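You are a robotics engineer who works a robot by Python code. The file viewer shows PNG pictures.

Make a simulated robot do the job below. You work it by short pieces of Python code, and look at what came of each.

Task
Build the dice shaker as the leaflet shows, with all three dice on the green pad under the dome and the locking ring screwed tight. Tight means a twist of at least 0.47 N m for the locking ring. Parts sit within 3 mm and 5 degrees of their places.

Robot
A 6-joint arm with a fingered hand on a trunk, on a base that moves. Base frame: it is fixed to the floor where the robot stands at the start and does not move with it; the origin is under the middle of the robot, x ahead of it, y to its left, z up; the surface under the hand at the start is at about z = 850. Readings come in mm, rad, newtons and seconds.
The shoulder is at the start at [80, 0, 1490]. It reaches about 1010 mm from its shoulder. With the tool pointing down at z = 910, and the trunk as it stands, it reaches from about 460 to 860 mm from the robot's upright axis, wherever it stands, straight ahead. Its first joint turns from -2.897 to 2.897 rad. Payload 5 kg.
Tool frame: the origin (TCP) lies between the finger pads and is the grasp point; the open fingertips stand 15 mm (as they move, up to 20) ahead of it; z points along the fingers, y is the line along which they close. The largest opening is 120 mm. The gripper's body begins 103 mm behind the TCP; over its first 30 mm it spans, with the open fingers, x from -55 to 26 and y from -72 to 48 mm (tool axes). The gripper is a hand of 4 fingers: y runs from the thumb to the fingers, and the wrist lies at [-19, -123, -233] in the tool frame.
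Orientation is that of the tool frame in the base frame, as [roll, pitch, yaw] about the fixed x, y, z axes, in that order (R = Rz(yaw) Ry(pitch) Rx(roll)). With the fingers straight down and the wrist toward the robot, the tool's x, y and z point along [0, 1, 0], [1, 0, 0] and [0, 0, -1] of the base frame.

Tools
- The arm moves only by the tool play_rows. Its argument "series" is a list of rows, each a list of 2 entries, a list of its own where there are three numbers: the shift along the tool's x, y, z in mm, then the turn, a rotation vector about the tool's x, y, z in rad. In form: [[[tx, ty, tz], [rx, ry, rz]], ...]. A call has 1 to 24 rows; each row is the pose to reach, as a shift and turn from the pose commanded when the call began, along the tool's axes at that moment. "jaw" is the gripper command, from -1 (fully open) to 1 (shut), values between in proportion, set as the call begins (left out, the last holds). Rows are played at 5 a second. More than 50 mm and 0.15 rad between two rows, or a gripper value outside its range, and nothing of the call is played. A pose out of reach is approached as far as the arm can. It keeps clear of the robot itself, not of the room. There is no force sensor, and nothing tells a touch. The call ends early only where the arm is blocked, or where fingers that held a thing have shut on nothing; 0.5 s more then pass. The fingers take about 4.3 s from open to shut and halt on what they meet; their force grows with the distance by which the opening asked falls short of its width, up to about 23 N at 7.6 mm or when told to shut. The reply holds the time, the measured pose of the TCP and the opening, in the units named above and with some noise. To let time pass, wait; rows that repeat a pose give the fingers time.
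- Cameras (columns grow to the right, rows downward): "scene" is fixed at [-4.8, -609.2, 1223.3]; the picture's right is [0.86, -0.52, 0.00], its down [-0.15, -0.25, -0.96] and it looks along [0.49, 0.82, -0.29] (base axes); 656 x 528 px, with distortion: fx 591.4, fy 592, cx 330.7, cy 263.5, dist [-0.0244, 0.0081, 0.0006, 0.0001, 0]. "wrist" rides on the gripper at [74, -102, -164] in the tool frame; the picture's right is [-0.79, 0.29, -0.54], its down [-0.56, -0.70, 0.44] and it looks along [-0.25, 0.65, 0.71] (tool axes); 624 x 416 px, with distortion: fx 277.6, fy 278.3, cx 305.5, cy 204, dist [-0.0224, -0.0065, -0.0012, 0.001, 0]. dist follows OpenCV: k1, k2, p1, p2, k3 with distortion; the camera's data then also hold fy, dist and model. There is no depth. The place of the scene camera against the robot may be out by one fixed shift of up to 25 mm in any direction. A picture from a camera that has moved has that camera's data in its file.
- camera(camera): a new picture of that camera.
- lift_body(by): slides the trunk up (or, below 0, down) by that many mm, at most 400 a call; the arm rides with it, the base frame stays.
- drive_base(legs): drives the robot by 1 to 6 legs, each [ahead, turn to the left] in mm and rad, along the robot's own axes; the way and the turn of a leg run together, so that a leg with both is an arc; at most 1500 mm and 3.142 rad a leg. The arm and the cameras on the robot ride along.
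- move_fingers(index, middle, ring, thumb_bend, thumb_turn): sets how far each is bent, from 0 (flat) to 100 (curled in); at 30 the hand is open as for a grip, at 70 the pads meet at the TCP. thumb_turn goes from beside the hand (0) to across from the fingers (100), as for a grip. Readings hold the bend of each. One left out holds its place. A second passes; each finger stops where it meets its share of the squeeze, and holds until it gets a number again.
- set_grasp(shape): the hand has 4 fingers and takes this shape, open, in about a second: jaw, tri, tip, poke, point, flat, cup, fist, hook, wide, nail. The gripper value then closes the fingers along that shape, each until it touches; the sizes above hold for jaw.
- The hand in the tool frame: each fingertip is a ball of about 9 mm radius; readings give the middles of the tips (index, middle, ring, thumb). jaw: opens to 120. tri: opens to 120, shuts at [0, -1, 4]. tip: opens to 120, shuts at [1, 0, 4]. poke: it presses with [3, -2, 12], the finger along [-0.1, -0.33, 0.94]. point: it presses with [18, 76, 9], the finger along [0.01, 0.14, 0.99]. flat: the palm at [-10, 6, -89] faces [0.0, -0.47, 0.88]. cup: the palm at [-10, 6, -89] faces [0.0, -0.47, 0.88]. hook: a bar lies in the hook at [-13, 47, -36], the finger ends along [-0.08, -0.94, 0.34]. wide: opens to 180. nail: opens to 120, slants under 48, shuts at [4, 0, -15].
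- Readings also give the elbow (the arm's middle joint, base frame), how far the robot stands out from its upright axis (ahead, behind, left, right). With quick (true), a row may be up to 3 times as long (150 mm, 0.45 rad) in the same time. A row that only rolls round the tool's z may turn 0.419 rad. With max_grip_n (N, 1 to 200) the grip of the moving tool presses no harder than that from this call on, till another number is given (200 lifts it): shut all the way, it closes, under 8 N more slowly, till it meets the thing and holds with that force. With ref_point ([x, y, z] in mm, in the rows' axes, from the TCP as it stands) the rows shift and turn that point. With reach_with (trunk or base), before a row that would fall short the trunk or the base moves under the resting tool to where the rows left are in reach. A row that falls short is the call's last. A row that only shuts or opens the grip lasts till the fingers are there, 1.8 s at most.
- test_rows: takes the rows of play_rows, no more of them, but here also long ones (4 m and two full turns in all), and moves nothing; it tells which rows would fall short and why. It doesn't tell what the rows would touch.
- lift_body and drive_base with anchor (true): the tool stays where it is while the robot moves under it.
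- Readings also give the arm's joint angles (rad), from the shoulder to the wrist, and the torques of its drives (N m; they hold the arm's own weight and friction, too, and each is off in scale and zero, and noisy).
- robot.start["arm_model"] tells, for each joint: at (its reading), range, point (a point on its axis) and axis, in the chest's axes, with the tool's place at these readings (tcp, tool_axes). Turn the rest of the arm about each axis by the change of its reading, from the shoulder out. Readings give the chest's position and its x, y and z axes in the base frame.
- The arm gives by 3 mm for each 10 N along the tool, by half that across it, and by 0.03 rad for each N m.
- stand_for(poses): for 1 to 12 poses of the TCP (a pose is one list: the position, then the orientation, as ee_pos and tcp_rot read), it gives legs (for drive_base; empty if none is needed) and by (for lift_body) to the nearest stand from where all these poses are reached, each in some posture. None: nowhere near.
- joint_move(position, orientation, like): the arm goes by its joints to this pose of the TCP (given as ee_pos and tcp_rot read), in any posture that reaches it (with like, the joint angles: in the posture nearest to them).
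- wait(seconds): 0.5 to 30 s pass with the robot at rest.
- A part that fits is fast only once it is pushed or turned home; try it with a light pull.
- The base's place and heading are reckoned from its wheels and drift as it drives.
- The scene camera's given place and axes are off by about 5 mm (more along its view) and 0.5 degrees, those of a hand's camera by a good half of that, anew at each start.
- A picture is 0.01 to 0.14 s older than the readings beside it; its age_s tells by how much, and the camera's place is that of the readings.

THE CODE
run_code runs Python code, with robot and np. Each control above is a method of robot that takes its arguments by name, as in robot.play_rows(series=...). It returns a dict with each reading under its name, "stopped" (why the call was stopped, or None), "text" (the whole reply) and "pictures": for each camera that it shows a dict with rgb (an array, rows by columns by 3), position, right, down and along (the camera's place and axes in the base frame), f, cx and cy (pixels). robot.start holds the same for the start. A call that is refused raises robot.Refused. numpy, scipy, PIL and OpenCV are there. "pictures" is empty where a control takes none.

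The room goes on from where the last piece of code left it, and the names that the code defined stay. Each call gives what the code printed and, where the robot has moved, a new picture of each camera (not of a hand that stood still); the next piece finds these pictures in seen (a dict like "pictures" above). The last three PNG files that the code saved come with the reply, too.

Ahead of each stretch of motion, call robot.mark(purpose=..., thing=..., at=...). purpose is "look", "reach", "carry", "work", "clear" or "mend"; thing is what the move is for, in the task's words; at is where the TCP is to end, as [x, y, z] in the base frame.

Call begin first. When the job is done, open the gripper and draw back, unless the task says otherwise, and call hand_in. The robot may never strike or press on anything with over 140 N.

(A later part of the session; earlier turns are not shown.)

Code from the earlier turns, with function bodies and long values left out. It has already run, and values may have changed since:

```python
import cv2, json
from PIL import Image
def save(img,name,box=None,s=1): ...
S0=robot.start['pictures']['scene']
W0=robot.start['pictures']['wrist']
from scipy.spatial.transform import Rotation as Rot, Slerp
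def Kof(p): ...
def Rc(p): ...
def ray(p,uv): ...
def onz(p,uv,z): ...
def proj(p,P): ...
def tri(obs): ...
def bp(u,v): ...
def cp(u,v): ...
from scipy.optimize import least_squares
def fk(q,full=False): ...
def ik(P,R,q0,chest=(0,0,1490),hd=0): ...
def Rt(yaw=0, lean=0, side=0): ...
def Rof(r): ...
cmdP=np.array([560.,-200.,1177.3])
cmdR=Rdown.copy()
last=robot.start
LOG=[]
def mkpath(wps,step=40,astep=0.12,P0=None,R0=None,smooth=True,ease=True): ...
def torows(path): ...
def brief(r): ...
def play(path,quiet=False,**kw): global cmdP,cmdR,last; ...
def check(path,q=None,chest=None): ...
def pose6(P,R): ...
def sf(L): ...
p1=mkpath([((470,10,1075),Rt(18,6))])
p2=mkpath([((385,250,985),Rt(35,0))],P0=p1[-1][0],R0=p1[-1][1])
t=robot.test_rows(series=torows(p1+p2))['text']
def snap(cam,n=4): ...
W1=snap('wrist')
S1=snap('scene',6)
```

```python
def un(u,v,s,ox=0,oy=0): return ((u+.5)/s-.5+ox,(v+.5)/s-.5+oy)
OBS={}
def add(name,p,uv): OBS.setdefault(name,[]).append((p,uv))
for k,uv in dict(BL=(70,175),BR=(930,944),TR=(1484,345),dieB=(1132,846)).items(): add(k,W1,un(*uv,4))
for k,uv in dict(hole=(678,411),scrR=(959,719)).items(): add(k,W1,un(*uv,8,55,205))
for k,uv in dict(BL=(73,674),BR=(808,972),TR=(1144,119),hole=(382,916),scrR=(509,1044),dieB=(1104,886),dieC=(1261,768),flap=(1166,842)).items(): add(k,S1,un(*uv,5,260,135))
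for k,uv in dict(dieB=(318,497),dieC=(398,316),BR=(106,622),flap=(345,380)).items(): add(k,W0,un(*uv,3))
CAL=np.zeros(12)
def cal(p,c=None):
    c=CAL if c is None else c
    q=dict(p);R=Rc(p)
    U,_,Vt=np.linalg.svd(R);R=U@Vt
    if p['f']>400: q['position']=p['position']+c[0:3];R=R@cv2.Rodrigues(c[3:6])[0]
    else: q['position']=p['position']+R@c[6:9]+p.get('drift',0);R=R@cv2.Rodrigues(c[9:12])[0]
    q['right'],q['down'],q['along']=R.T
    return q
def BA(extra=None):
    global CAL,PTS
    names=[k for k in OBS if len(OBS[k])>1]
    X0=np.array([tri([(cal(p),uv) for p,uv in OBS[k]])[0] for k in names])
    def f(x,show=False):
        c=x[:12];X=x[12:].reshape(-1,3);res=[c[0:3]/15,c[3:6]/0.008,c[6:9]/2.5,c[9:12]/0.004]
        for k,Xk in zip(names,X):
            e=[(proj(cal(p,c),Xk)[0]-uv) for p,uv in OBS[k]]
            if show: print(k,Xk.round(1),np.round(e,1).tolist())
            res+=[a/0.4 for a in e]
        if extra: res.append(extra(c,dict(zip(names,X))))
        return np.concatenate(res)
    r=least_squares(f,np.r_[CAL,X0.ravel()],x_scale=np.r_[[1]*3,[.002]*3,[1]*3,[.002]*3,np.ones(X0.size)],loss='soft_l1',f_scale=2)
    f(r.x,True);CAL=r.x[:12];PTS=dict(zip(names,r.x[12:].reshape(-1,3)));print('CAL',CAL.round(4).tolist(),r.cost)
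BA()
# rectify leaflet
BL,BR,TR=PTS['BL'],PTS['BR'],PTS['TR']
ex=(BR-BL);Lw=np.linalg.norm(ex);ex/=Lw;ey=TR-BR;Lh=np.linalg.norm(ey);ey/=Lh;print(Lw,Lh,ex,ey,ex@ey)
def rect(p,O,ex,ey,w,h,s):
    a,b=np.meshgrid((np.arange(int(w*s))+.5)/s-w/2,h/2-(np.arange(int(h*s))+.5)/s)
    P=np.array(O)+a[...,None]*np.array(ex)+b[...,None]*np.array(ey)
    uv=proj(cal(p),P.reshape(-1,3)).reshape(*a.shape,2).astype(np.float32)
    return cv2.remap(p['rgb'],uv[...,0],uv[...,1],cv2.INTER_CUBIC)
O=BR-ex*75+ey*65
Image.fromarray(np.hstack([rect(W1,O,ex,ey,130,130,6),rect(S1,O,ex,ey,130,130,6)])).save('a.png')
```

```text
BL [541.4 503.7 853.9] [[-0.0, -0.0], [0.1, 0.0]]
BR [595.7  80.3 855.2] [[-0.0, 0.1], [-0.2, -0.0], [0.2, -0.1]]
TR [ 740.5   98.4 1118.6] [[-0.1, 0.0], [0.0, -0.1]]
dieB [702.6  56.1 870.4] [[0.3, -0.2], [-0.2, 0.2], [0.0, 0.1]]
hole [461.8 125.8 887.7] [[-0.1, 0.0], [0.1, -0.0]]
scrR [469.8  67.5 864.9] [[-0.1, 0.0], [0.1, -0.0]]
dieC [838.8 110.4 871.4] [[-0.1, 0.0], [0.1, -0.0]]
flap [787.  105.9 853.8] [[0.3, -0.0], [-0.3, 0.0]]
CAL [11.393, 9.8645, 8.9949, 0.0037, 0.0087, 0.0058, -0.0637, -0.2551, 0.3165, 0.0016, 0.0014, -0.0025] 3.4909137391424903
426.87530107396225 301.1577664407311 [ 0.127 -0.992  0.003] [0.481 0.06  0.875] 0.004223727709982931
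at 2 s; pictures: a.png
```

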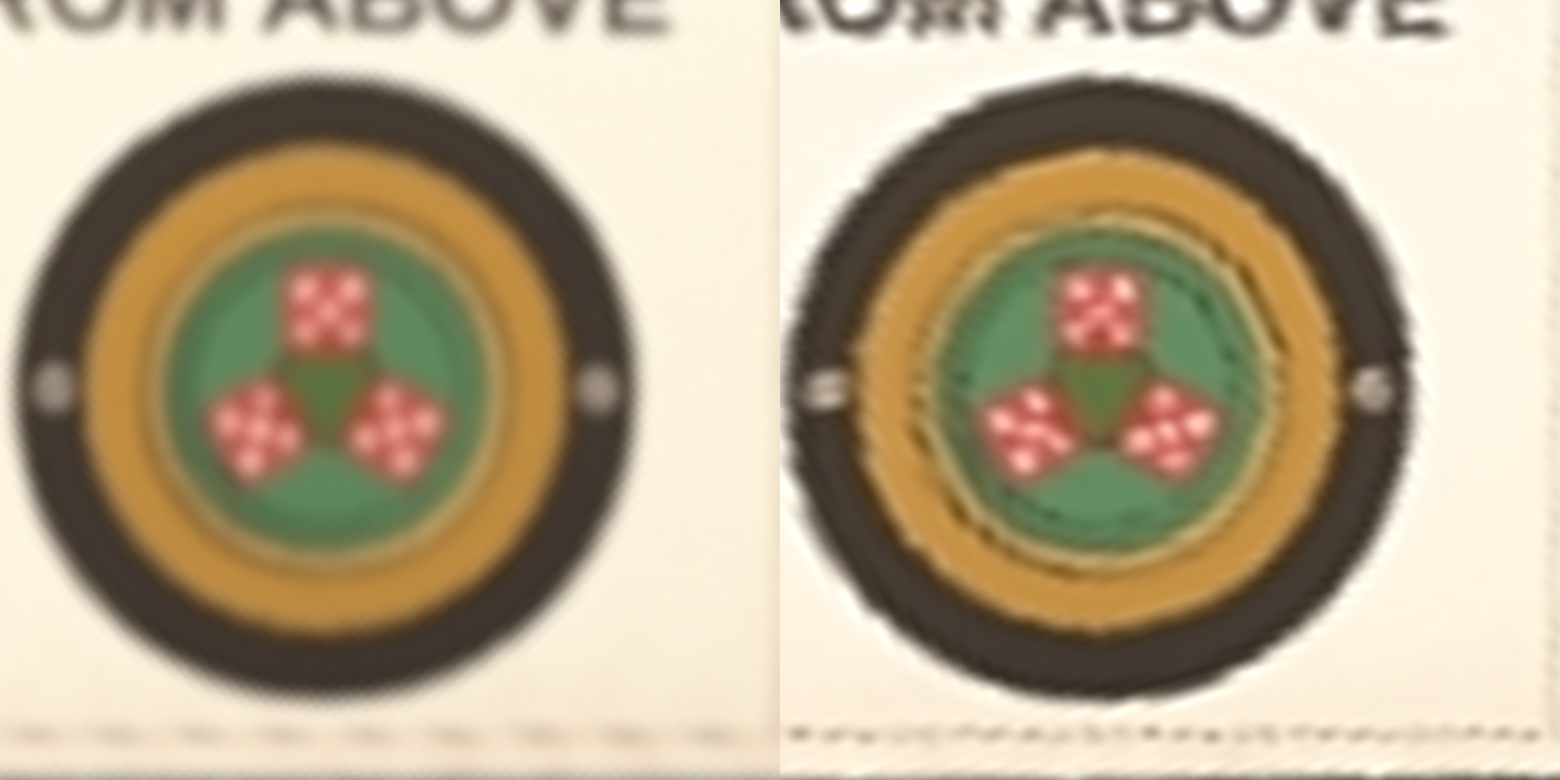

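```python
def circ(c,r,n=90,a0=0,a1=360):
    a=np.radians(np.linspace(a0,a1,n));return np.array(c,float)+r*np.c_[np.cos(a),np.sin(a),0*a]
def view(p,box,s,curves=(),name=None,grid=0,gain=1):
    img=p['rgb'][box[1]:box[3],box[0]:box[2]]
    if gain!=1: img=(255*(img/255.)**(1/gain)).astype(np.uint8)
    img=np.ascontiguousarray(cv2.resize(img,None,fx=s,fy=s,interpolation=cv2.INTER_CUBIC))
    cols=[(255,0,255),(0,255,255),(255,0,0),(0,0,255),(0,255,0),(255,255,0)]
    for i,C in enumerate(curves):
        uv=(proj(cal(p),C)-np.array(box[:2])+.5)*s-.5
        for u in uv: cv2.circle(img,(int(round(u[0])),int(round(u[1]))),1 if len(uv)>8 else 3,cols[i%6],-1)
    if name: Image.fromarray(img).save(name)
    return img
view(S1,(160,275,270,330),12,name='a.png')
view(S1,(370,345,575,470),7,name='b.png')
view(S1,(285,300,390,365),12,name='c.png')
w=cal(W1)
for uv in [(300,420),(1008,410),(670,128),(640,722)]:
    P=onz(w,un(*uv,8,55,205),887.7);print(P,np.linalg.norm(P-PTS['hole']))
for uv in [(620,411),(737,411),(678,360),(678,462)]:
    P=onz(w,un(*uv,8,55,205),887.7);print(P,np.linalg.norm(P-PTS['hole']))
print(onz(w,un(336,203,8,55,205),864.9))
```

```text
[426.198 152.116 887.7  ] 44.26682033284386
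[497.461  97.846 887.7  ] 45.31728289916902
[488.391 163.083 887.7  ] 45.81974060458476
[431.703  93.254 887.7  ] 44.30225483256485
[456.132 130.264 887.7  ] 7.209766567145674
[467.815 121.064 887.7  ] 7.661162525973863
[466.564 132.051 887.7  ] 7.885644862113184
[457.231 119.612 887.7  ] 7.666659235904432
[454.445 185.002 864.9  ]
at 2 s; pictures: a.png, b.png, c.png
```

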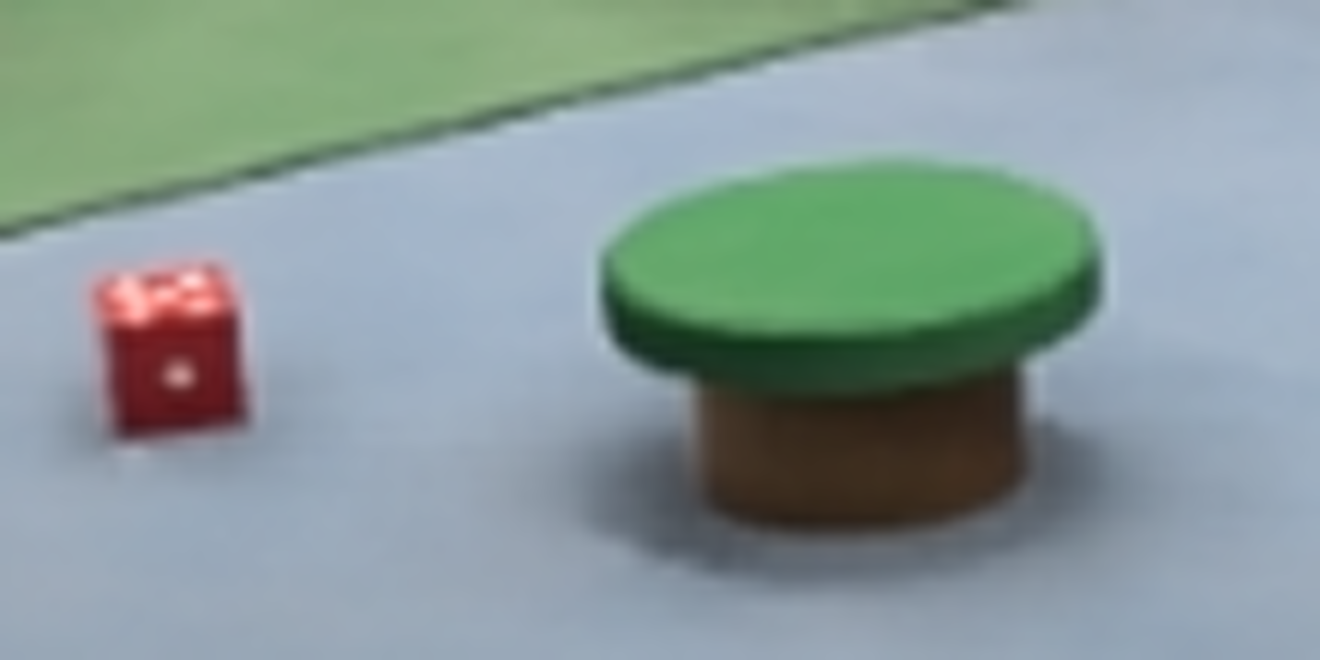

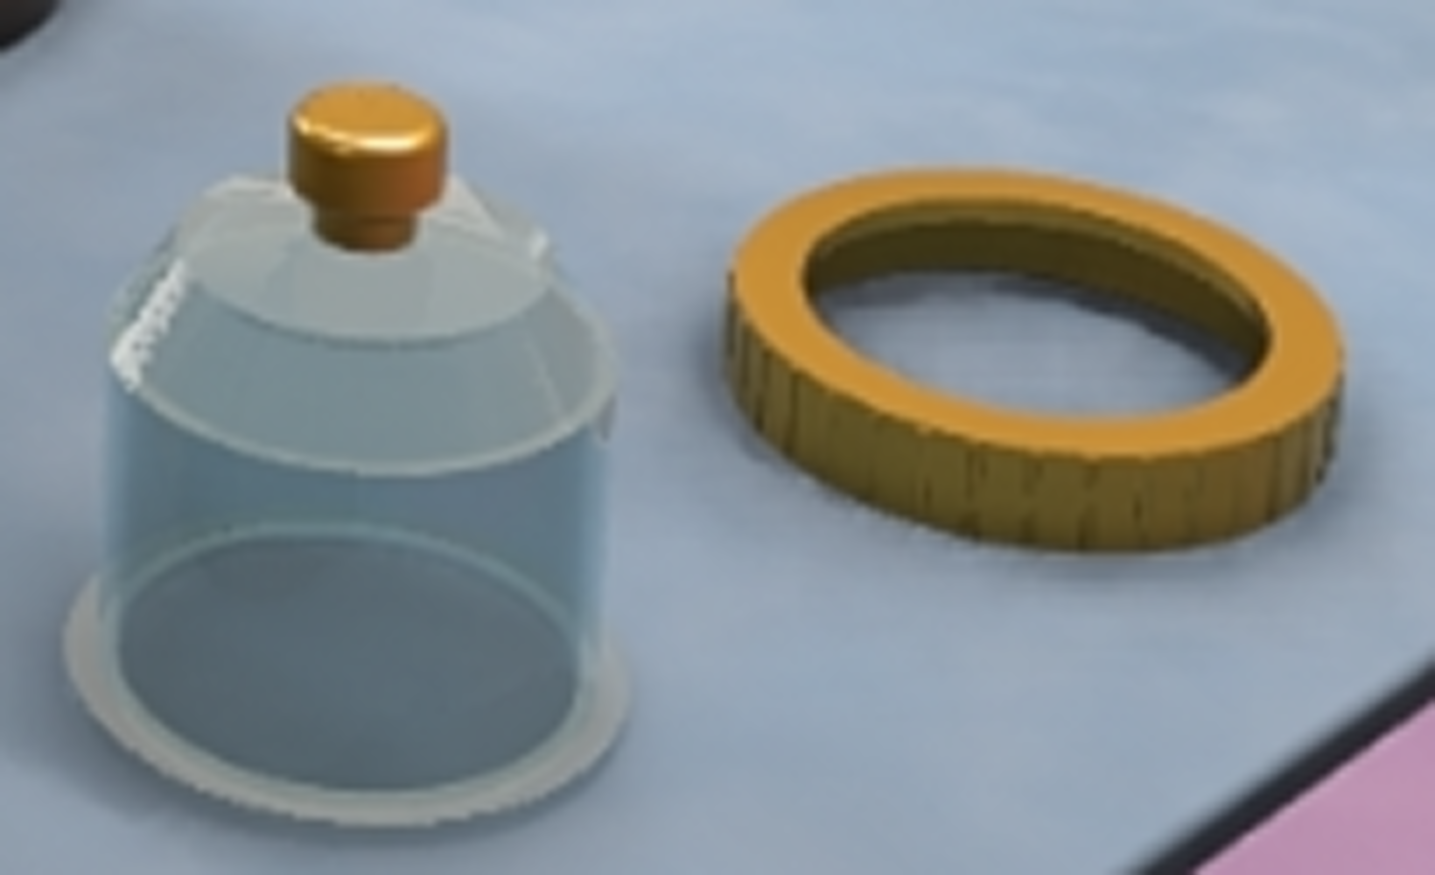

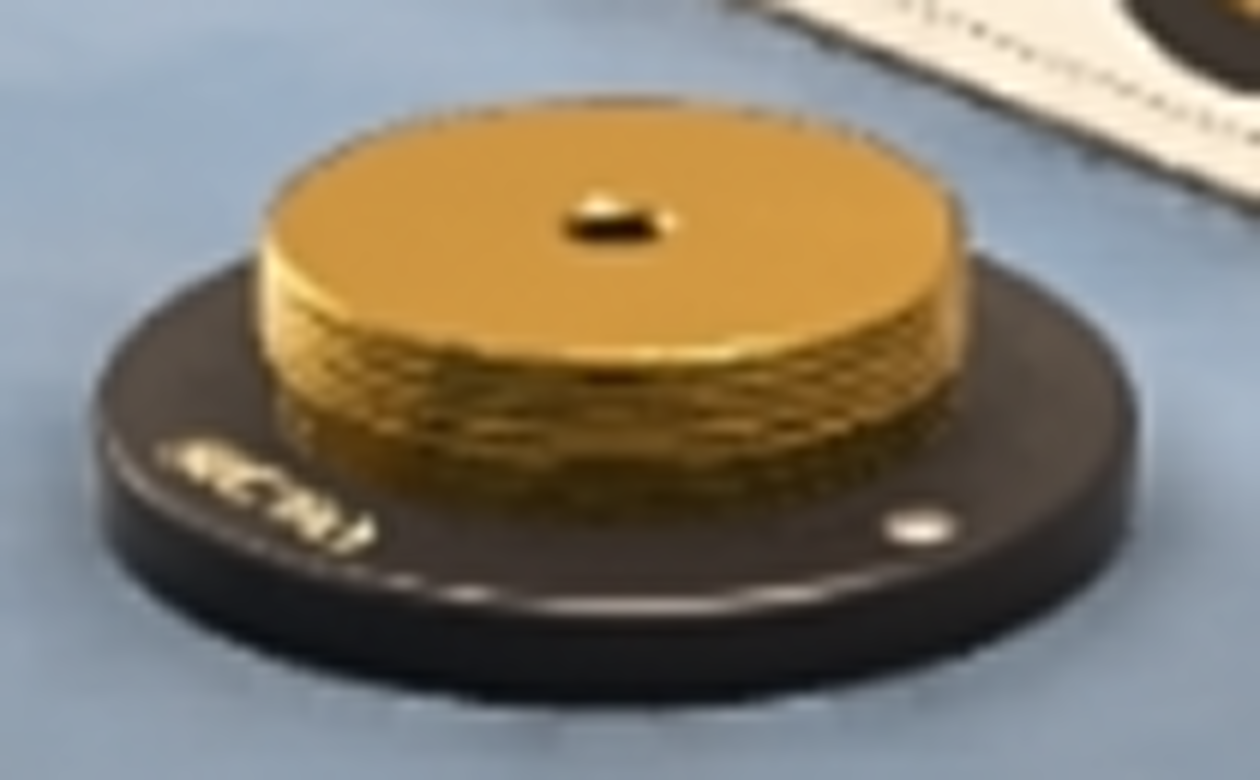

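```python
def fitc(p,uvs,z):
    P=np.array([onz(cal(p),uv,z) for uv in uvs])[:,:2]
    A=np.c_[2*P,np.ones(len(P))];s=np.linalg.lstsq(A,(P**2).sum(1),rcond=None)[0]
    r=np.sqrt(s[2]+s[0]**2+s[1]**2);return s[:2].round(1),round(r,2),round(np.std(np.linalg.norm(P-s[:2],axis=1)),2)
def fitz(p,uvs,cxy):
    def f(x):
        P=np.array([onz(cal(p),uv,x[0]) for uv in uvs])[:,:2];return np.linalg.norm(P-cxy,axis=1)-x[1]
    r=least_squares(f,[880,30]);return r.x.round(1),r.fun.round(1)
U=lambda L,s,ox,oy:[un(u,v,s,ox,oy) for u,v in L]
ZT=852
print('base bottom',fitz(S1,U([(110,535),(200,615),(350,672),(620,708),(850,682),(1020,622),(1130,510)],12,285,300),PTS['hole'][:2]))
st=fitc(S1,U([(700,485),(730,515),(800,533),(880,532),(960,516),(1010,490),(1030,460)],12,160,275),ZT);print('stand',st)
padtop=U([(606,265),(660,207),(760,170),(900,155),(1020,172),(1095,225),(1060,280),(960,318),(800,338),(680,322)],12,160,275)
for z in (880,884,888): print('pad',z,fitc(S1,padtop,z))
print('padthick',onz(cal(S1),un(800,338,12,160,275),886),onz(cal(S1),un(806,398,12,160,275),877))
dm=fitc(S1,U([(63,640),(85,700),(160,770),(270,815),(400,830),(520,808),(600,760),(633,695),(85,590)],7,370,345),ZT+1);print('dome flange',dm)
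print('dome shoulder',fitz(S1,U([(108,340),(135,395),(230,450),(390,477),(520,458),(600,405),(618,365)],7,370,345),dm[0]))
print('dome top',fitz(S1,U([(178,240),(205,290),(280,330),(380,344),(480,328),(545,280),(220,190)],7,370,345),dm[0]))
print('knob top',fitz(S1,U([(289,120),(310,92),(370,80),(425,95),(447,125),(420,150),(365,158),(310,145)],7,370,345),dm[0]))
print('knob bot',fitz(S1,U([(289,175),(310,202),(365,216),(420,207),(446,180)],7,370,345),dm[0]))
rb=fitc(S1,U([(724,350),(750,410),(850,485),(980,535),(1130,553),(1260,525),(1325,470)],7,370,345),ZT);print('ring bottom',rb)
rtop=U([(730,275),(770,210),(860,175),(980,166),(1120,188),(1250,245),(1330,320),(1338,380),(1270,435),(1130,458),(980,445),(850,400),(760,340)],7,370,345)
print('ring top',fitz(S1,rtop,rb[0]))
rin=U([(803,270),(850,217),(970,197),(1100,215),(1220,270),(1272,340),(1220,395),(1090,420),(950,400),(850,350)],7,370,345)
print('ring in',fitz(S1,rin,rb[0]))
for z in (866,868,870): print(z,fitc(S1,rtop,z),fitc(S1,rin,z),fitc(W0,U([(374,970),(400,890),(500,832),(575,860),(609,930),(580,1010),(480,1061),(405,1035)],3,0,0),z))
print('dieA',[onz(cal(S1),uv,870.5) for uv in U([(92,280),(220,263),(240,310),(105,325)],12,160,275)],[onz(cal(S1),uv,ZT) for uv in U([(112,440),(248,426)],12,160,275)])
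```

```text
base bottom (array([781.7, 117.9]), array([ 37.7,   5.5, -22.2, -42.4, -27.3,   2.2,  46.4]))
stand (array([363.7, 313. ]), np.float64(23.64), np.float64(0.24))
pad 880 (array([371.4, 332.5]), np.float64(37.55), np.float64(1.55))
pad 884 (array([367.2, 321.9]), np.float64(37.12), np.float64(1.54))
pad 888 (array([363.1, 311.3]), np.float64(36.69), np.float64(1.52))
padthick [343.83  283.894 886.   ] [344.199 283.877 877.   ]
dome flange (array([ 394.3, -157.5]), np.float64(45.11), np.float64(0.31))
dome shoulder (array([909.3,  39.3]), array([ 0.4,  0.7,  0.4, -0.1, -0.6, -0.9, -0. ]))
dome top (array([925.5,  28.8]), array([ 0.4,  0.4,  0.9,  0.2, -1.1, -1.2,  0.4]))
knob top (array([948.1,  12.8]), array([ 0.1, -0.1,  1. , -0.3, -1.6, -0.9,  0.7,  1.1]))
knob bot (array([914.7,  41.4]), array([ 6.3, -3.6, -8.3, -2.8,  8.4]))
ring bottom (array([ 553.7, -156. ]), np.float64(52.5), np.float64(0.85))
ring top (array([869.5,  53.1]), array([ 0.4,  0.2,  0.7,  1.4,  0.6, -1.8, -1.9, -0.9, -0.5, -0.3,  0.8,  0.5,  0.8]))
ring in (array([869.6,  40.6]), array([ 0. ,  0.9,  0.7, -0.1, -1.2, -0.4, -1.4, -0. ,  1.1,  0.3]))
866 (array([ 558.3, -150.9]), np.float64(53.61), np.float64(0.66)) (array([ 558.5, -151. ]), np.float64(41.03), np.float64(0.53)) (array([ 552.4, -156.1]), np.float64(53.42), np.float64(0.52))
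868 (array([ 555.3, -153.3]), np.float64(53.32), np.float64(0.66)) (array([ 555.5, -153.5]), np.float64(40.8), np.float64(0.53)) (array([ 552., -156.]), np.float64(53.2), np.float64(0.52))
870 (array([ 552.3, -155.8]), np.float64(53.02), np.float64(0.65)) (array([ 552.5, -155.9]), np.float64(40.58), np.float64(0.52)) (array([ 551.6, -155.9]), np.float64(52.97), np.float64(0.52))
dieA [array([278.356, 402.935, 870.5  ]), array([296.991, 400.065, 870.5  ]), array([293.116, 378.475, 870.5  ]), array([274.224, 382.808, 870.5  ])] [array([274.163, 384.241, 852.   ]), array([293.093, 379.146, 852.   ])]
at 2 s; pictures: none, as the robot has not moved
```

```python
p=mkpath([((385,255,990),Rt(18,0)),((366,308,945),Rt(18,0))])
t=robot.test_rows(series=torows(p+[(np.array([363,315,886.]),Rt(18))]))['text'];print(t)
if 'would fall short' not in t:
    robot.mark(purpose='reach',thing='green pad',at=[363,315,886])
    r=robot.set_grasp(shape='tri');print(r['text'])
    r=play(p,jaw=-0.65)
    W2=snap('wrist');S2=snap('scene')
    view(W2,(150,150,450,416),4,[circ((363.7,313,887),36)],'a.png')
    view(S2,(140,120,340,340),5,name='b.png')
```

```text
every row is in reach
fingertips at the last pose, as now bent (base frame): [[425.0, 344.0, 882.0], [433.0, 323.0, 881.0], [440.0, 302.0, 886.0], [296.0, 294.0, 884.0]]
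t: 3.0
ee_pos: [470.6, 12.0, 1075.3]
tcp_rot: [3.04, 0.001, 1.882]
grip_width: 118.3
shape: tri
bend: [31.0, 30.0, 94.0, 30.0, 97.0]
fingertips: [[11.4, 67.6, 4.3], [-11.0, 68.8, 4.4], [-33.2, -9.2, -62.9], [-0.2, -69.7, 2.2]]
joint angles: [0.197, -0.108, 0.0, 2.464, 0.339, -1.67, -0.354]
joint torques: [-0.03, 10.89, -0.46, 7.58, 0.46, 1.22, 0.08]
elbow: [78.6, 0.1, 1080.1]
trunk travel left (down, up): [-769.0, 71.0]
robot x, y, heading: [0.9, -0.7, 0.001]
stands out: [560.0, 296.0, 338.0, 338.0]
chest position: [0.6, 0.9, 1490.0]
chest axes: [[1.0, 0.0, 0.0001], [0.0, 1.0, -0.0001], [-0.0001, 0.0001, 1.0]]
t 5.5 stop None pos [367.0, 310.9, 942.3] cmd [366. 308. 945.] drot [-0.     0.002 -0.003] w 100.9 bend [37.0, 37.0, 95.0, 36.0, 98.0]
  q [-0.969, -0.145, 0.0, 2.107, -0.38, -1.435, 0.606] tq [0.61, 10.56, -0.41, 8.9, -0.76, 1.1, 0.04] chest [0.6, 0.6, 1490.0]
  tips [[11.5, 57.9, 5.1], [-10.8, 59.2, 4.8], [-33.2, -7.6, -64.6], [-0.1, -59.9, 4.4]]
at 6 s; pictures: scene, wrist, a.png, b.png
```

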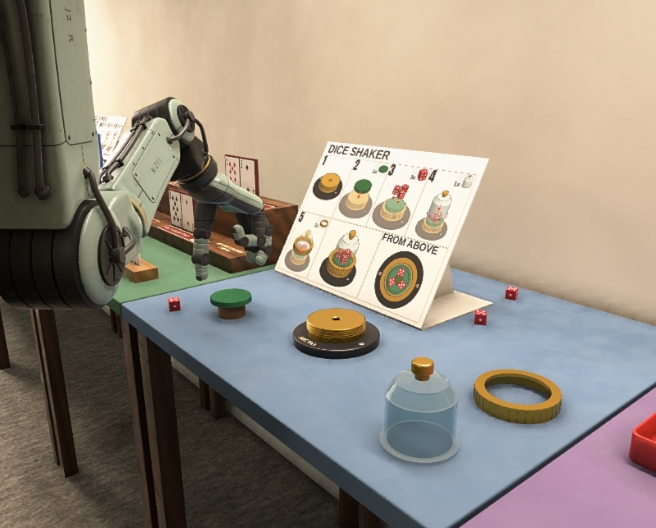

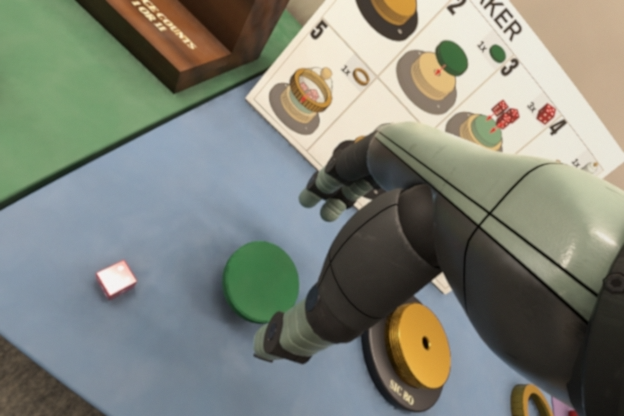

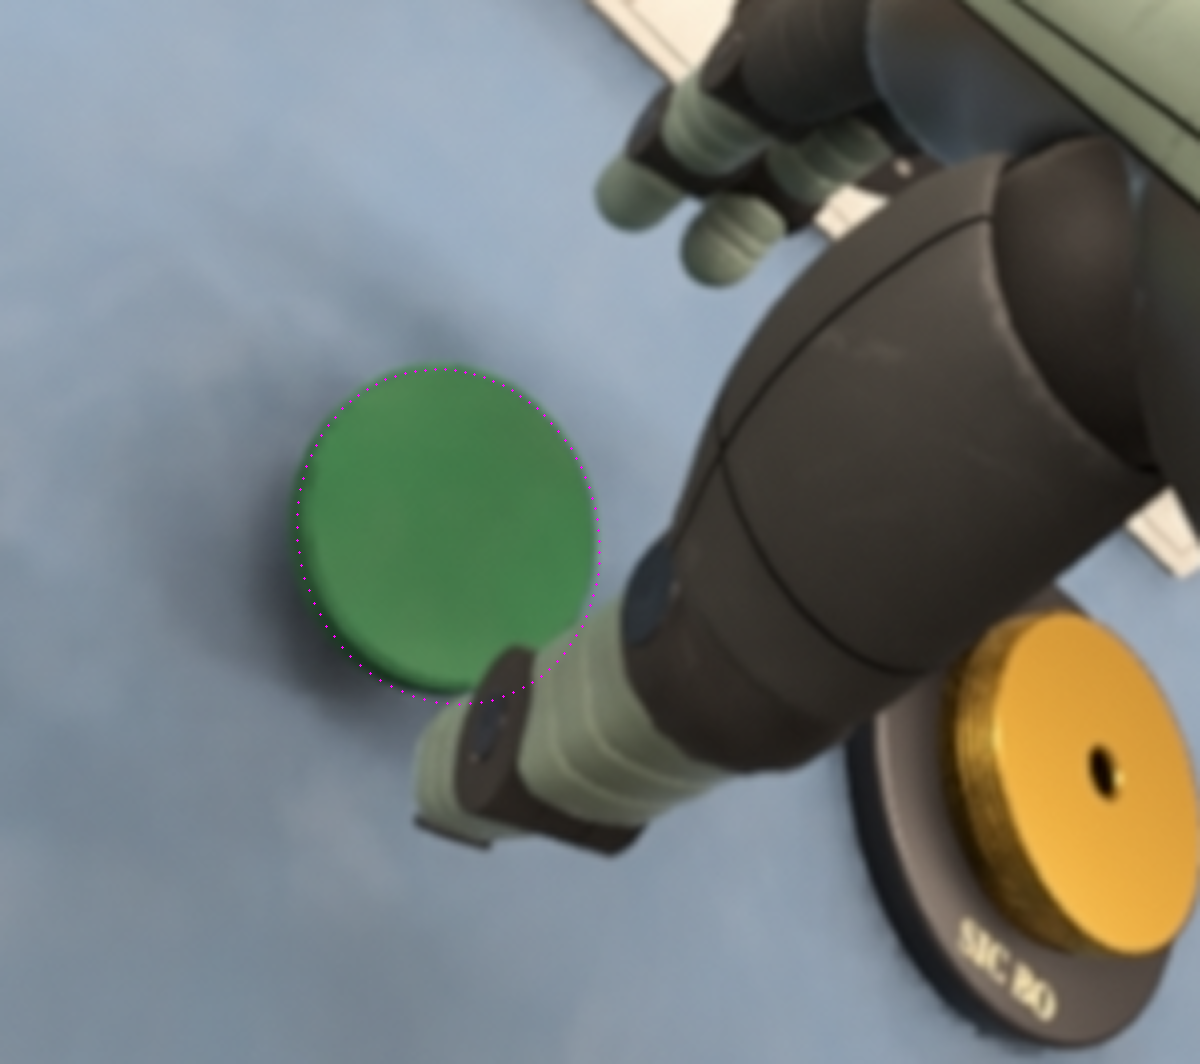

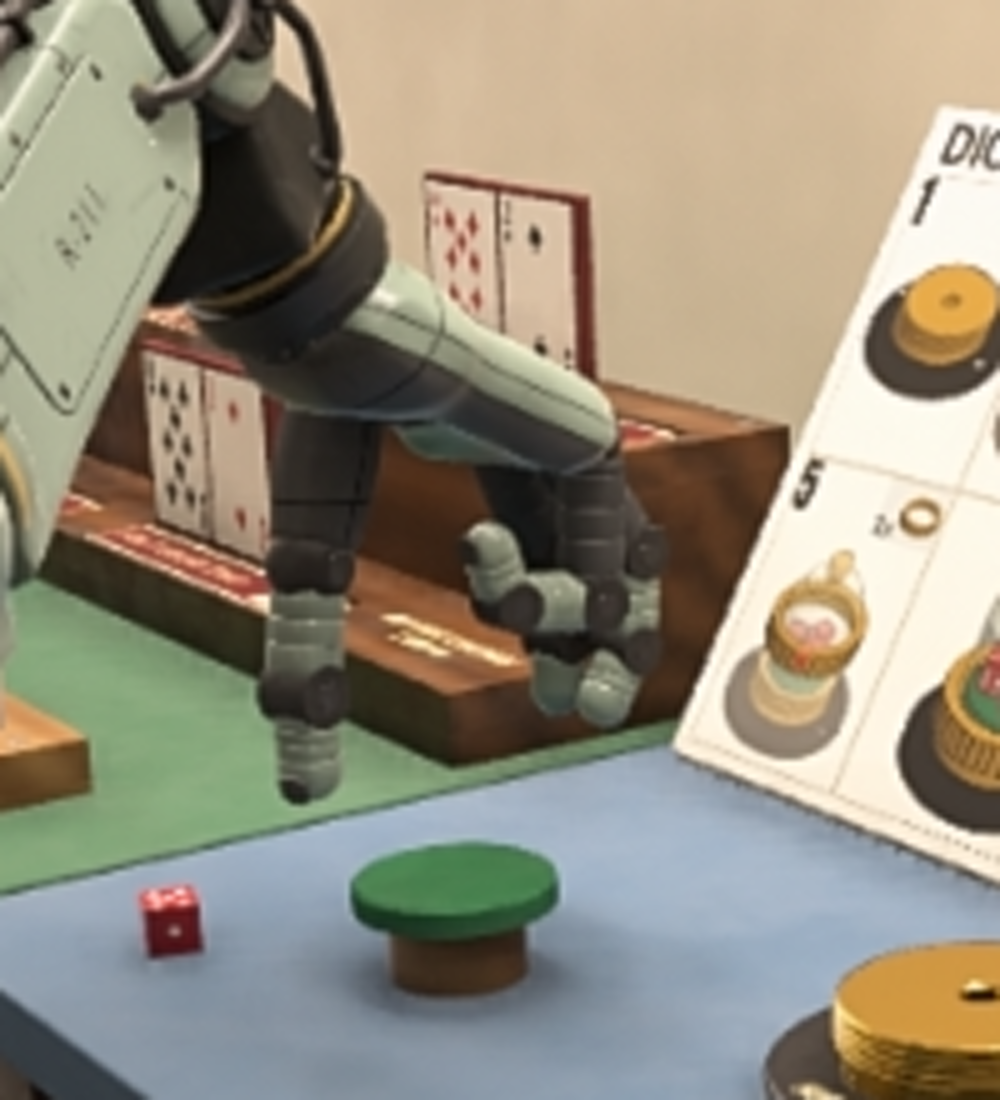

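```python
r=robot.camera(camera='wrist');print(r.keys(),r['text'])
print(W2['position'],Rc(W2))
for p,r in [(W0,robot.start),(W1,LOG[0]),(W2,LOG[1])]:
    R=Rof(r);print(R.T@(p['position']-r['ee_pos']),(R.T@Rc(p)).T.round(4).tolist())
def tips(r): return np.array(r['ee_pos'])+np.array(r['fingertips'])@Rof(r).T
def ball(p,c,rad=9,n=24):
    d=np.array(c)-cal(p)['position'];d/=np.linalg.norm(d);a=np.cross(d,[0,0,1.]);a/=np.linalg.norm(a);b=np.cross(d,a)
    t=np.linspace(0,2*np.pi,n);return np.array(c)+rad*(np.outer(np.cos(t),a)+np.outer(np.sin(t),b))
i1=view(W2,(220,70,280,130),8,[PTS['BL']]);i2=view(W2,(395,313,455,373),8,[PTS['hole']]);i3=view(W2,(415,260,475,320),8,[PTS['BR']]);i4=view(W2,(86,250,146,310),8)
i5=view(W2,(290,175,350,235),8,[ball(W2,c) for c in tips(last)]);i6=view(W2,(240,310,300,370),8,[ball(W2,c) for c in tips(last)])
Image.fromarray(np.vstack([np.hstack([i1,i2,i3]),np.hstack([i4,i5,i6])])).save('a.png')
view(S2,(180,215,290,290),12,[ball(S2,c) for c in tips(last)],'b.png')
view(S0,(510,90,656,165),9,[ball(S0,c) for c in tips(robot.start)],'c.png')
```

```text
dict_keys(['stopped', 'text', 'taken', 'pictures']) taken
[ 245.8  349.2 1108. ] [[ 0.514 -0.496  0.7  ]
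 [-0.664 -0.747 -0.042]
 [ 0.543 -0.443 -0.713]]
[  74.319 -102.358 -166.339] [[-0.7896, 0.2883, -0.5417], [-0.5599, -0.6997, 0.4438], [-0.2511, 0.6537, 0.7139]]
[  73.211 -101.73  -165.692] [[-0.7892, 0.2908, -0.5409], [-0.5612, -0.699, 0.4431], [-0.2494, 0.6533, 0.7149]]
[  73.572 -103.914 -165.535] [[-0.7892, 0.2855, -0.5438], [-0.5592, -0.7001, 0.444], [-0.2539, 0.6545, 0.7122]]
at 6 s; pictures: a.png, b.png, c.png
```

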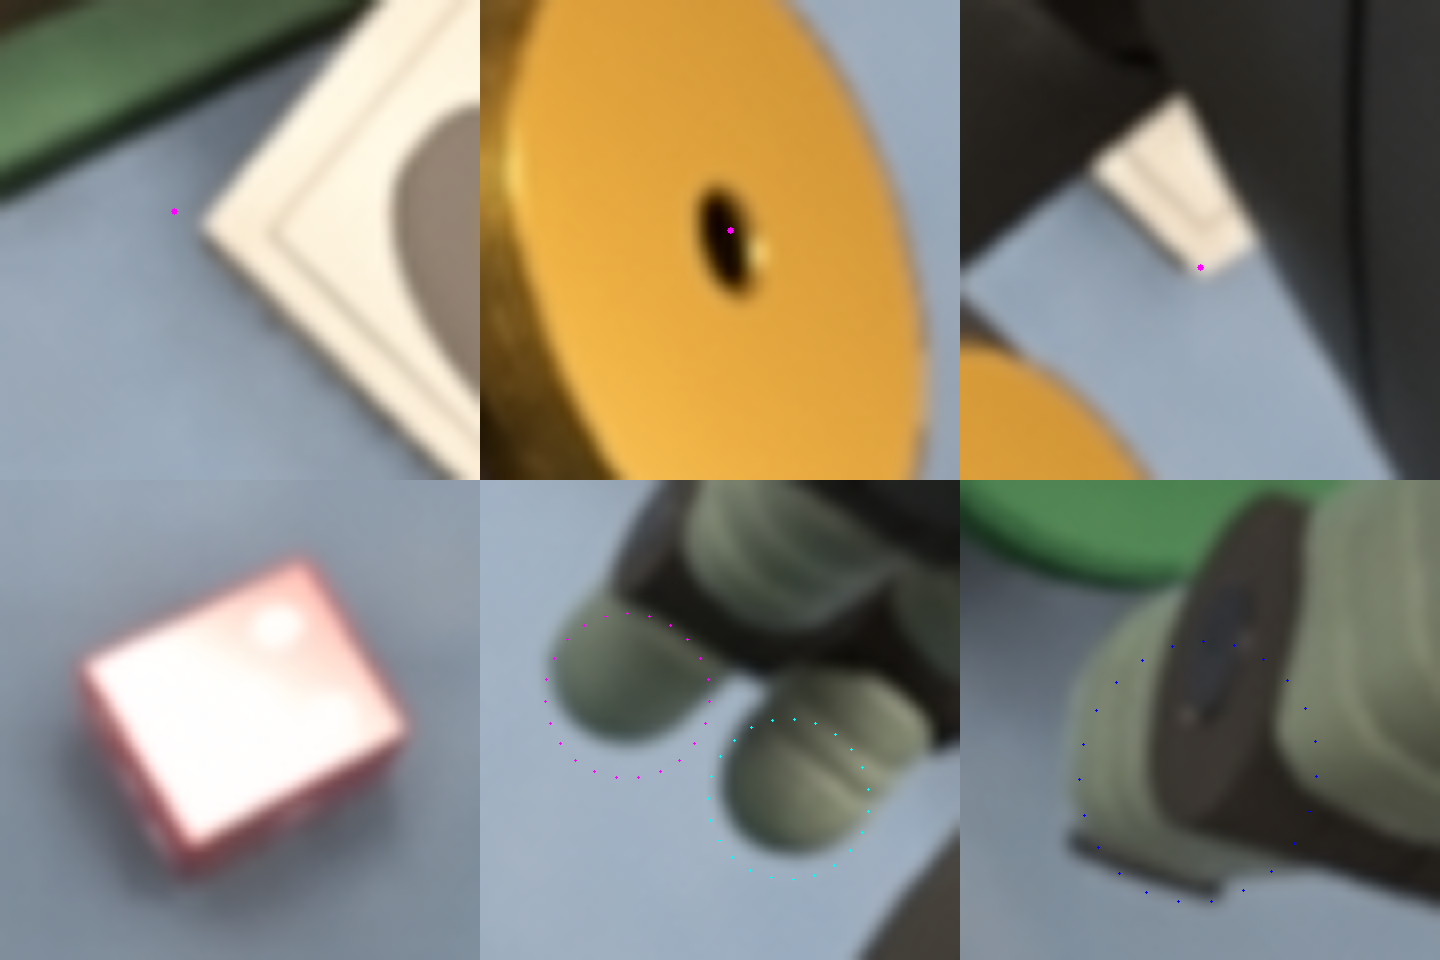

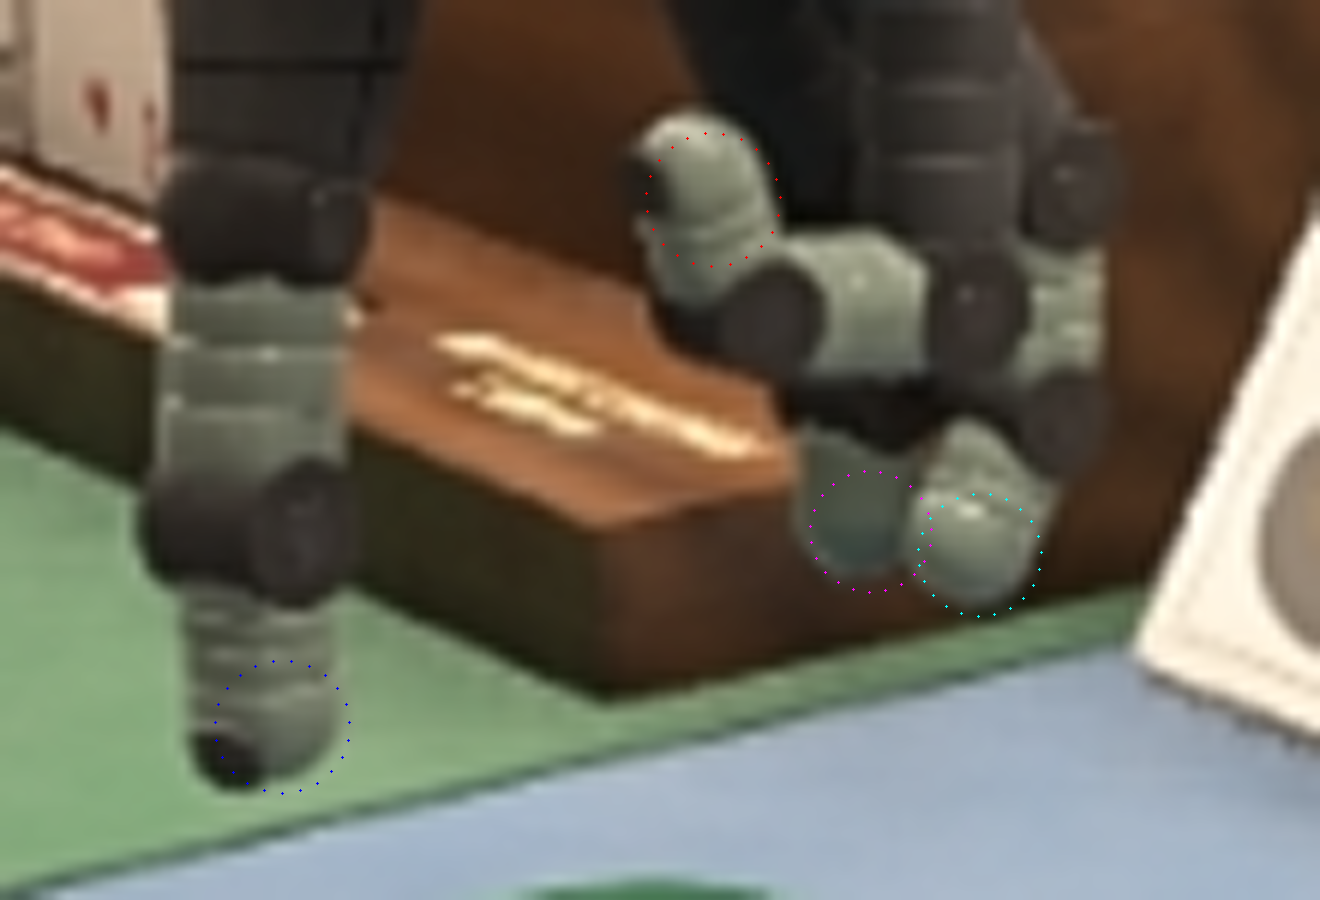

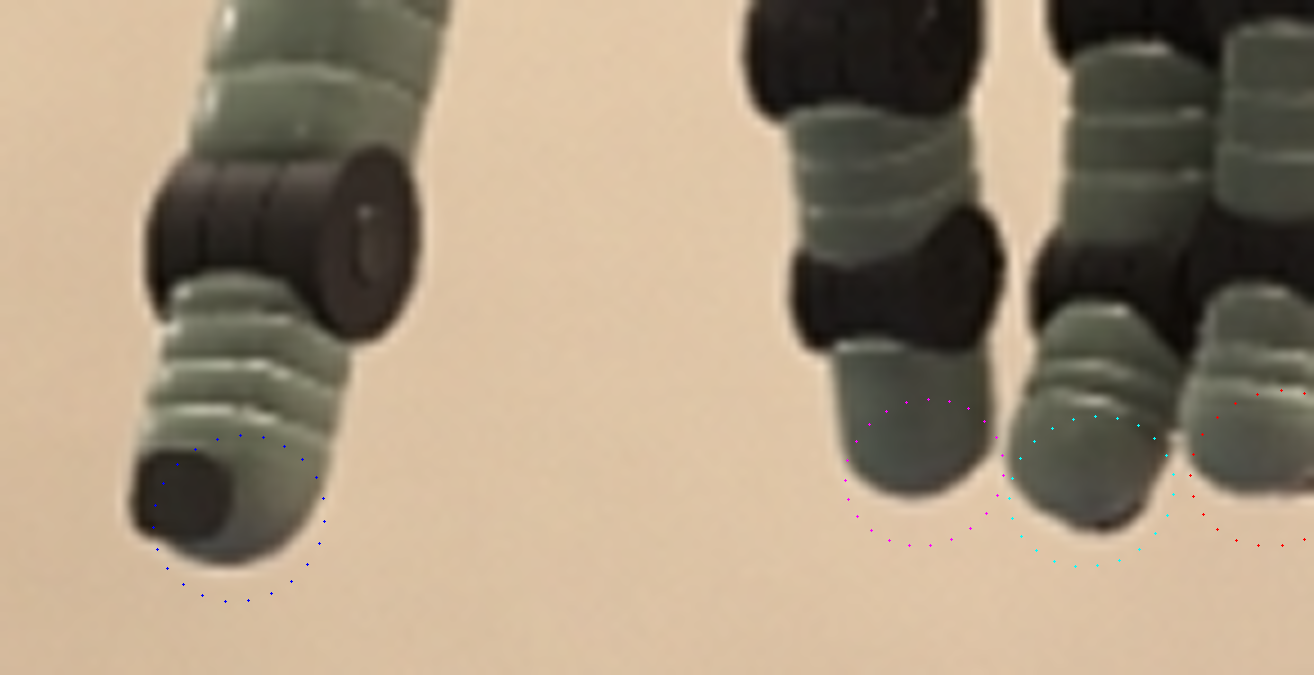

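```python
add('BL',W2,un(200,230,8,220,70));add('hole',W2,un(733-480,240,8,395,313));add('BR',W2,un(1205-960,285,8,415,260))
add('dieA',W2,un(244,702-480,8,86,250));add('dieA',S1,un(165,294,12,160,275))
TIPW=[(W2,LOG[1],0,un(623-480,672-480,8,290,175)),(W2,LOG[1],1,un(793-480,785-480,8,290,175))]
TIPS=[(S2,LOG[1],i,un(*uv,12,180,215)) for i,uv in enumerate([(853,515),(972,543),(698,172),(267,714)])]+[(S0,robot.start,i,un(*uv,9,510,90)) for i,uv in [(3,(232,477)),(0,(916,420)),(1,(1088,448))]]
def extra(c,X):
    res=[(proj(cal(p,c),tips(r)[i])[0]-uv)/1.0 for p,r,i,uv in TIPW+TIPS]
    res.append(np.array([X['dieA'][2]-X['dieB'][2],X['dieC'][2]-X['dieB'][2],X['BL'][2]-X['BR'][2]])/0.7)
    return np.concatenate(res)
BA(extra);print(extra(CAL,PTS).round(1))
print('stand',[ (z,fitc(S1,U([(700,485),(730,515),(800,533),(880,532),(960,516),(1010,490),(1030,460)],12,160,275),z)) for z in (848,850,852)])
padW=U([(305,520),(325,430),(380,378),(440,364),(510,388),(570,450),(597,540),(585,610),(440,681),(370,648),(325,590)],4,150,150)
for z in (882,884,886,888): print(z,fitc(S1,padtop,z),fitc(W2,padW,z))
print([onz(cal(W2),uv,PTS['dieA'][2]) for uv in U([(80,667-480),(305,553-480),(410,730-480),(195,853-480)],8,86,250)])
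```

```text
BL [537.8 494.2 854.4] [[0.1, 0.0], [-0.0, 0.2], [-0.0, -0.0]]
BR [592.9  76.6 854.2] [[-0.1, 0.7], [-0.4, -0.2], [0.2, -0.2], [0.2, -0.3]]
TR [ 741.    97.1 1114.7] [[-0.2, 0.1], [0.1, -0.3]]
dieB [699.5  52.9 868.9] [[0.2, 0.2], [-0.2, -0.0], [0.0, -0.2]]
hole [460.9 122.8 886.2] [[0.0, 0.1], [-0.0, -0.0], [-0.0, -0.0]]
scrR [469.   64.7 863.4] [[-0.1, 0.0], [0.1, -0.0]]
dieC [834.7 106.7 869. ] [[-0.0, 0.2], [0.0, -0.1]]
flap [782.7 101.8 852.3] [[0.3, -0.0], [-0.3, 0.0]]
dieA [287.3 389.8 868.9] [[-0.0, 0.0], [0.1, 0.0]]
CAL [14.632, 10.4549, 3.9481, 0.0051, 0.0075, 0.0092, 0.0086, 0.8553, 2.1619, -0.0034, 0.0005, -0.0066] 10.433670285247226
[ 0.7  0.3 -0.3 -0.8  0.5  0.1 -0.3 -0.3  0.   0.8  0.1 -0.2 -0.2 -0.2  0.5  1.3  0.1  0.   0.1  0.3  0.4]
stand [(848, (array([366.7, 317. ]), np.float64(23.69), np.float64(0.23))), (850, (array([364.9, 312.1]), np.float64(23.56), np.float64(0.23))), (852, (array([363. , 307.3]), np.float64(23.44), np.float64(0.23)))]
882 (array([368.4, 320.9]), np.float64(37.13), np.float64(1.56)) (array([367.1, 311.6]), np.float64(35.21), np.float64(0.62))
884 (array([366.3, 315.5]), np.float64(36.92), np.float64(1.55)) (array([366.1, 312. ]), np.float64(34.89), np.float64(0.62))
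886 (array([364.2, 310.2]), np.float64(36.7), np.float64(1.54)) (array([365. , 312.3]), np.float64(34.58), np.float64(0.61))
888 (array([362.2, 304.9]), np.float64(36.49), np.float64(1.53)) (array([363.9, 312.6]), np.float64(34.26), np.float64(0.61))
[array([279.876, 400.493, 868.921]), array([298.907, 397.961, 868.921]), array([295.527, 378.952, 868.921]), array([276.953, 381.462, 868.921])]
at 6 s; pictures: none, as the robot has not moved
```

```python
def bias(): return np.array(last['ee_pos'])-cmdP
def sync(w=1.0,wr=0.0):
    # re-label the commanded pose with the measured one (no motion)
    global cmdP,cmdR
    cmdP=cmdP+w*bias()
    cmdR=Rot.from_rotvec(wr*Rot.from_matrix(Rof(last)@cmdR.T).as_rotvec()).as_matrix()@cmdR
def hold(n=1,**kw): return play([(cmdP.copy(),cmdR.copy())]*n,**kw)
def jawfor(w): return float(np.clip(1-w/60.,-1,1))
sync(0.9,0.6)
play(mkpath([((365.3,312.2,886),Rt(18))],step=25),jaw=jawfor(88))
```

```text
t 6.8 stop None pos [363.9, 310.7, 888.1] cmd [365.3 312.2 886. ] drot [ 0.001  0.002 -0.001] w 86.9 bend [41.0, 41.0, 95.0, 41.0, 99.0]
  q [-0.972, -0.176, 0.0, 1.974, -0.394, -1.283, 0.674] tq [-0.24, 11.09, -0.49, 8.39, -0.97, 1.03, 0.13] chest [0.7, 0.9, 1490.0]
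  tips [[11.0, 52.9, 5.0], [-10.8, 52.1, 5.5], [-33.2, -7.6, -64.6], [0.2, -52.7, 3.9]]
at 7 s; pictures: scene, wrist
```

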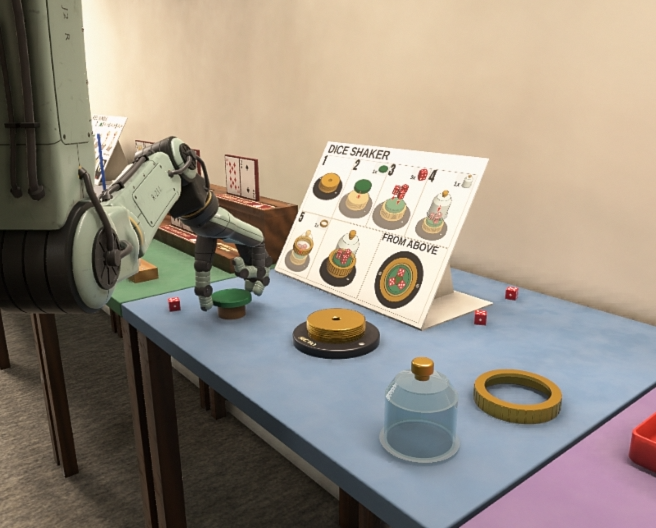

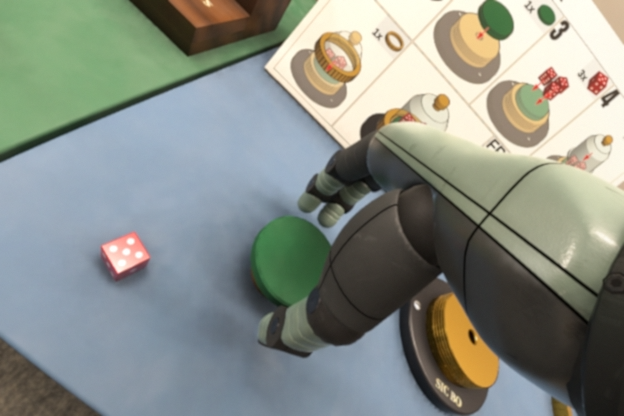

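```python
W3=snap('wrist');S3=snap('scene')
MT=[];MR=[]
for p,r in [(W0,robot.start),(W1,LOG[0]),(W2,LOG[1]),(W3,LOG[2])]:
    R=Rof(r);MT.append(R.T@(p['position']-r['ee_pos']));MR.append(R.T@Rc(p))
print(np.array(MT));MTm=np.mean(MT,0);MRm=Rot.from_matrix(MR).mean().as_matrix()
def tool(p):
    R=Rot.from_matrix(Rc(p)).as_matrix()@MRm.T;return p['position']-R@MTm,R
print(tool(W3)[0],seen['wrist']['position'],[robot.camera(camera='wrist')['pictures']['wrist']['position'] for i in range(3)])
view(W3,(220,170,400,370),5,[circ((365.3,312.2,885.3),35)]+[ball(W3,c) for c in tips(last)],'a.png')
view(S3,(180,255,290,330),12,[circ((365.3,312.2,885.3),35),circ((365.3,312.2,876),35)]+[ball(S3,c) for c in tips(last)],'b.png')
```

```text
[[  74.319 -102.358 -166.339]
 [  73.211 -101.73  -165.692]
 [  73.572 -103.914 -165.535]
 [  72.697 -102.648 -165.292]]
[364.199 309.703 887.78 ] [ 244.2  348.  1053.7] [array([ 244.2,  348. , 1053.7]), array([ 244.2,  348. , 1053.7]), array([ 244.2,  348. , 1053.7])]
at 7 s; pictures: a.png, b.png
```

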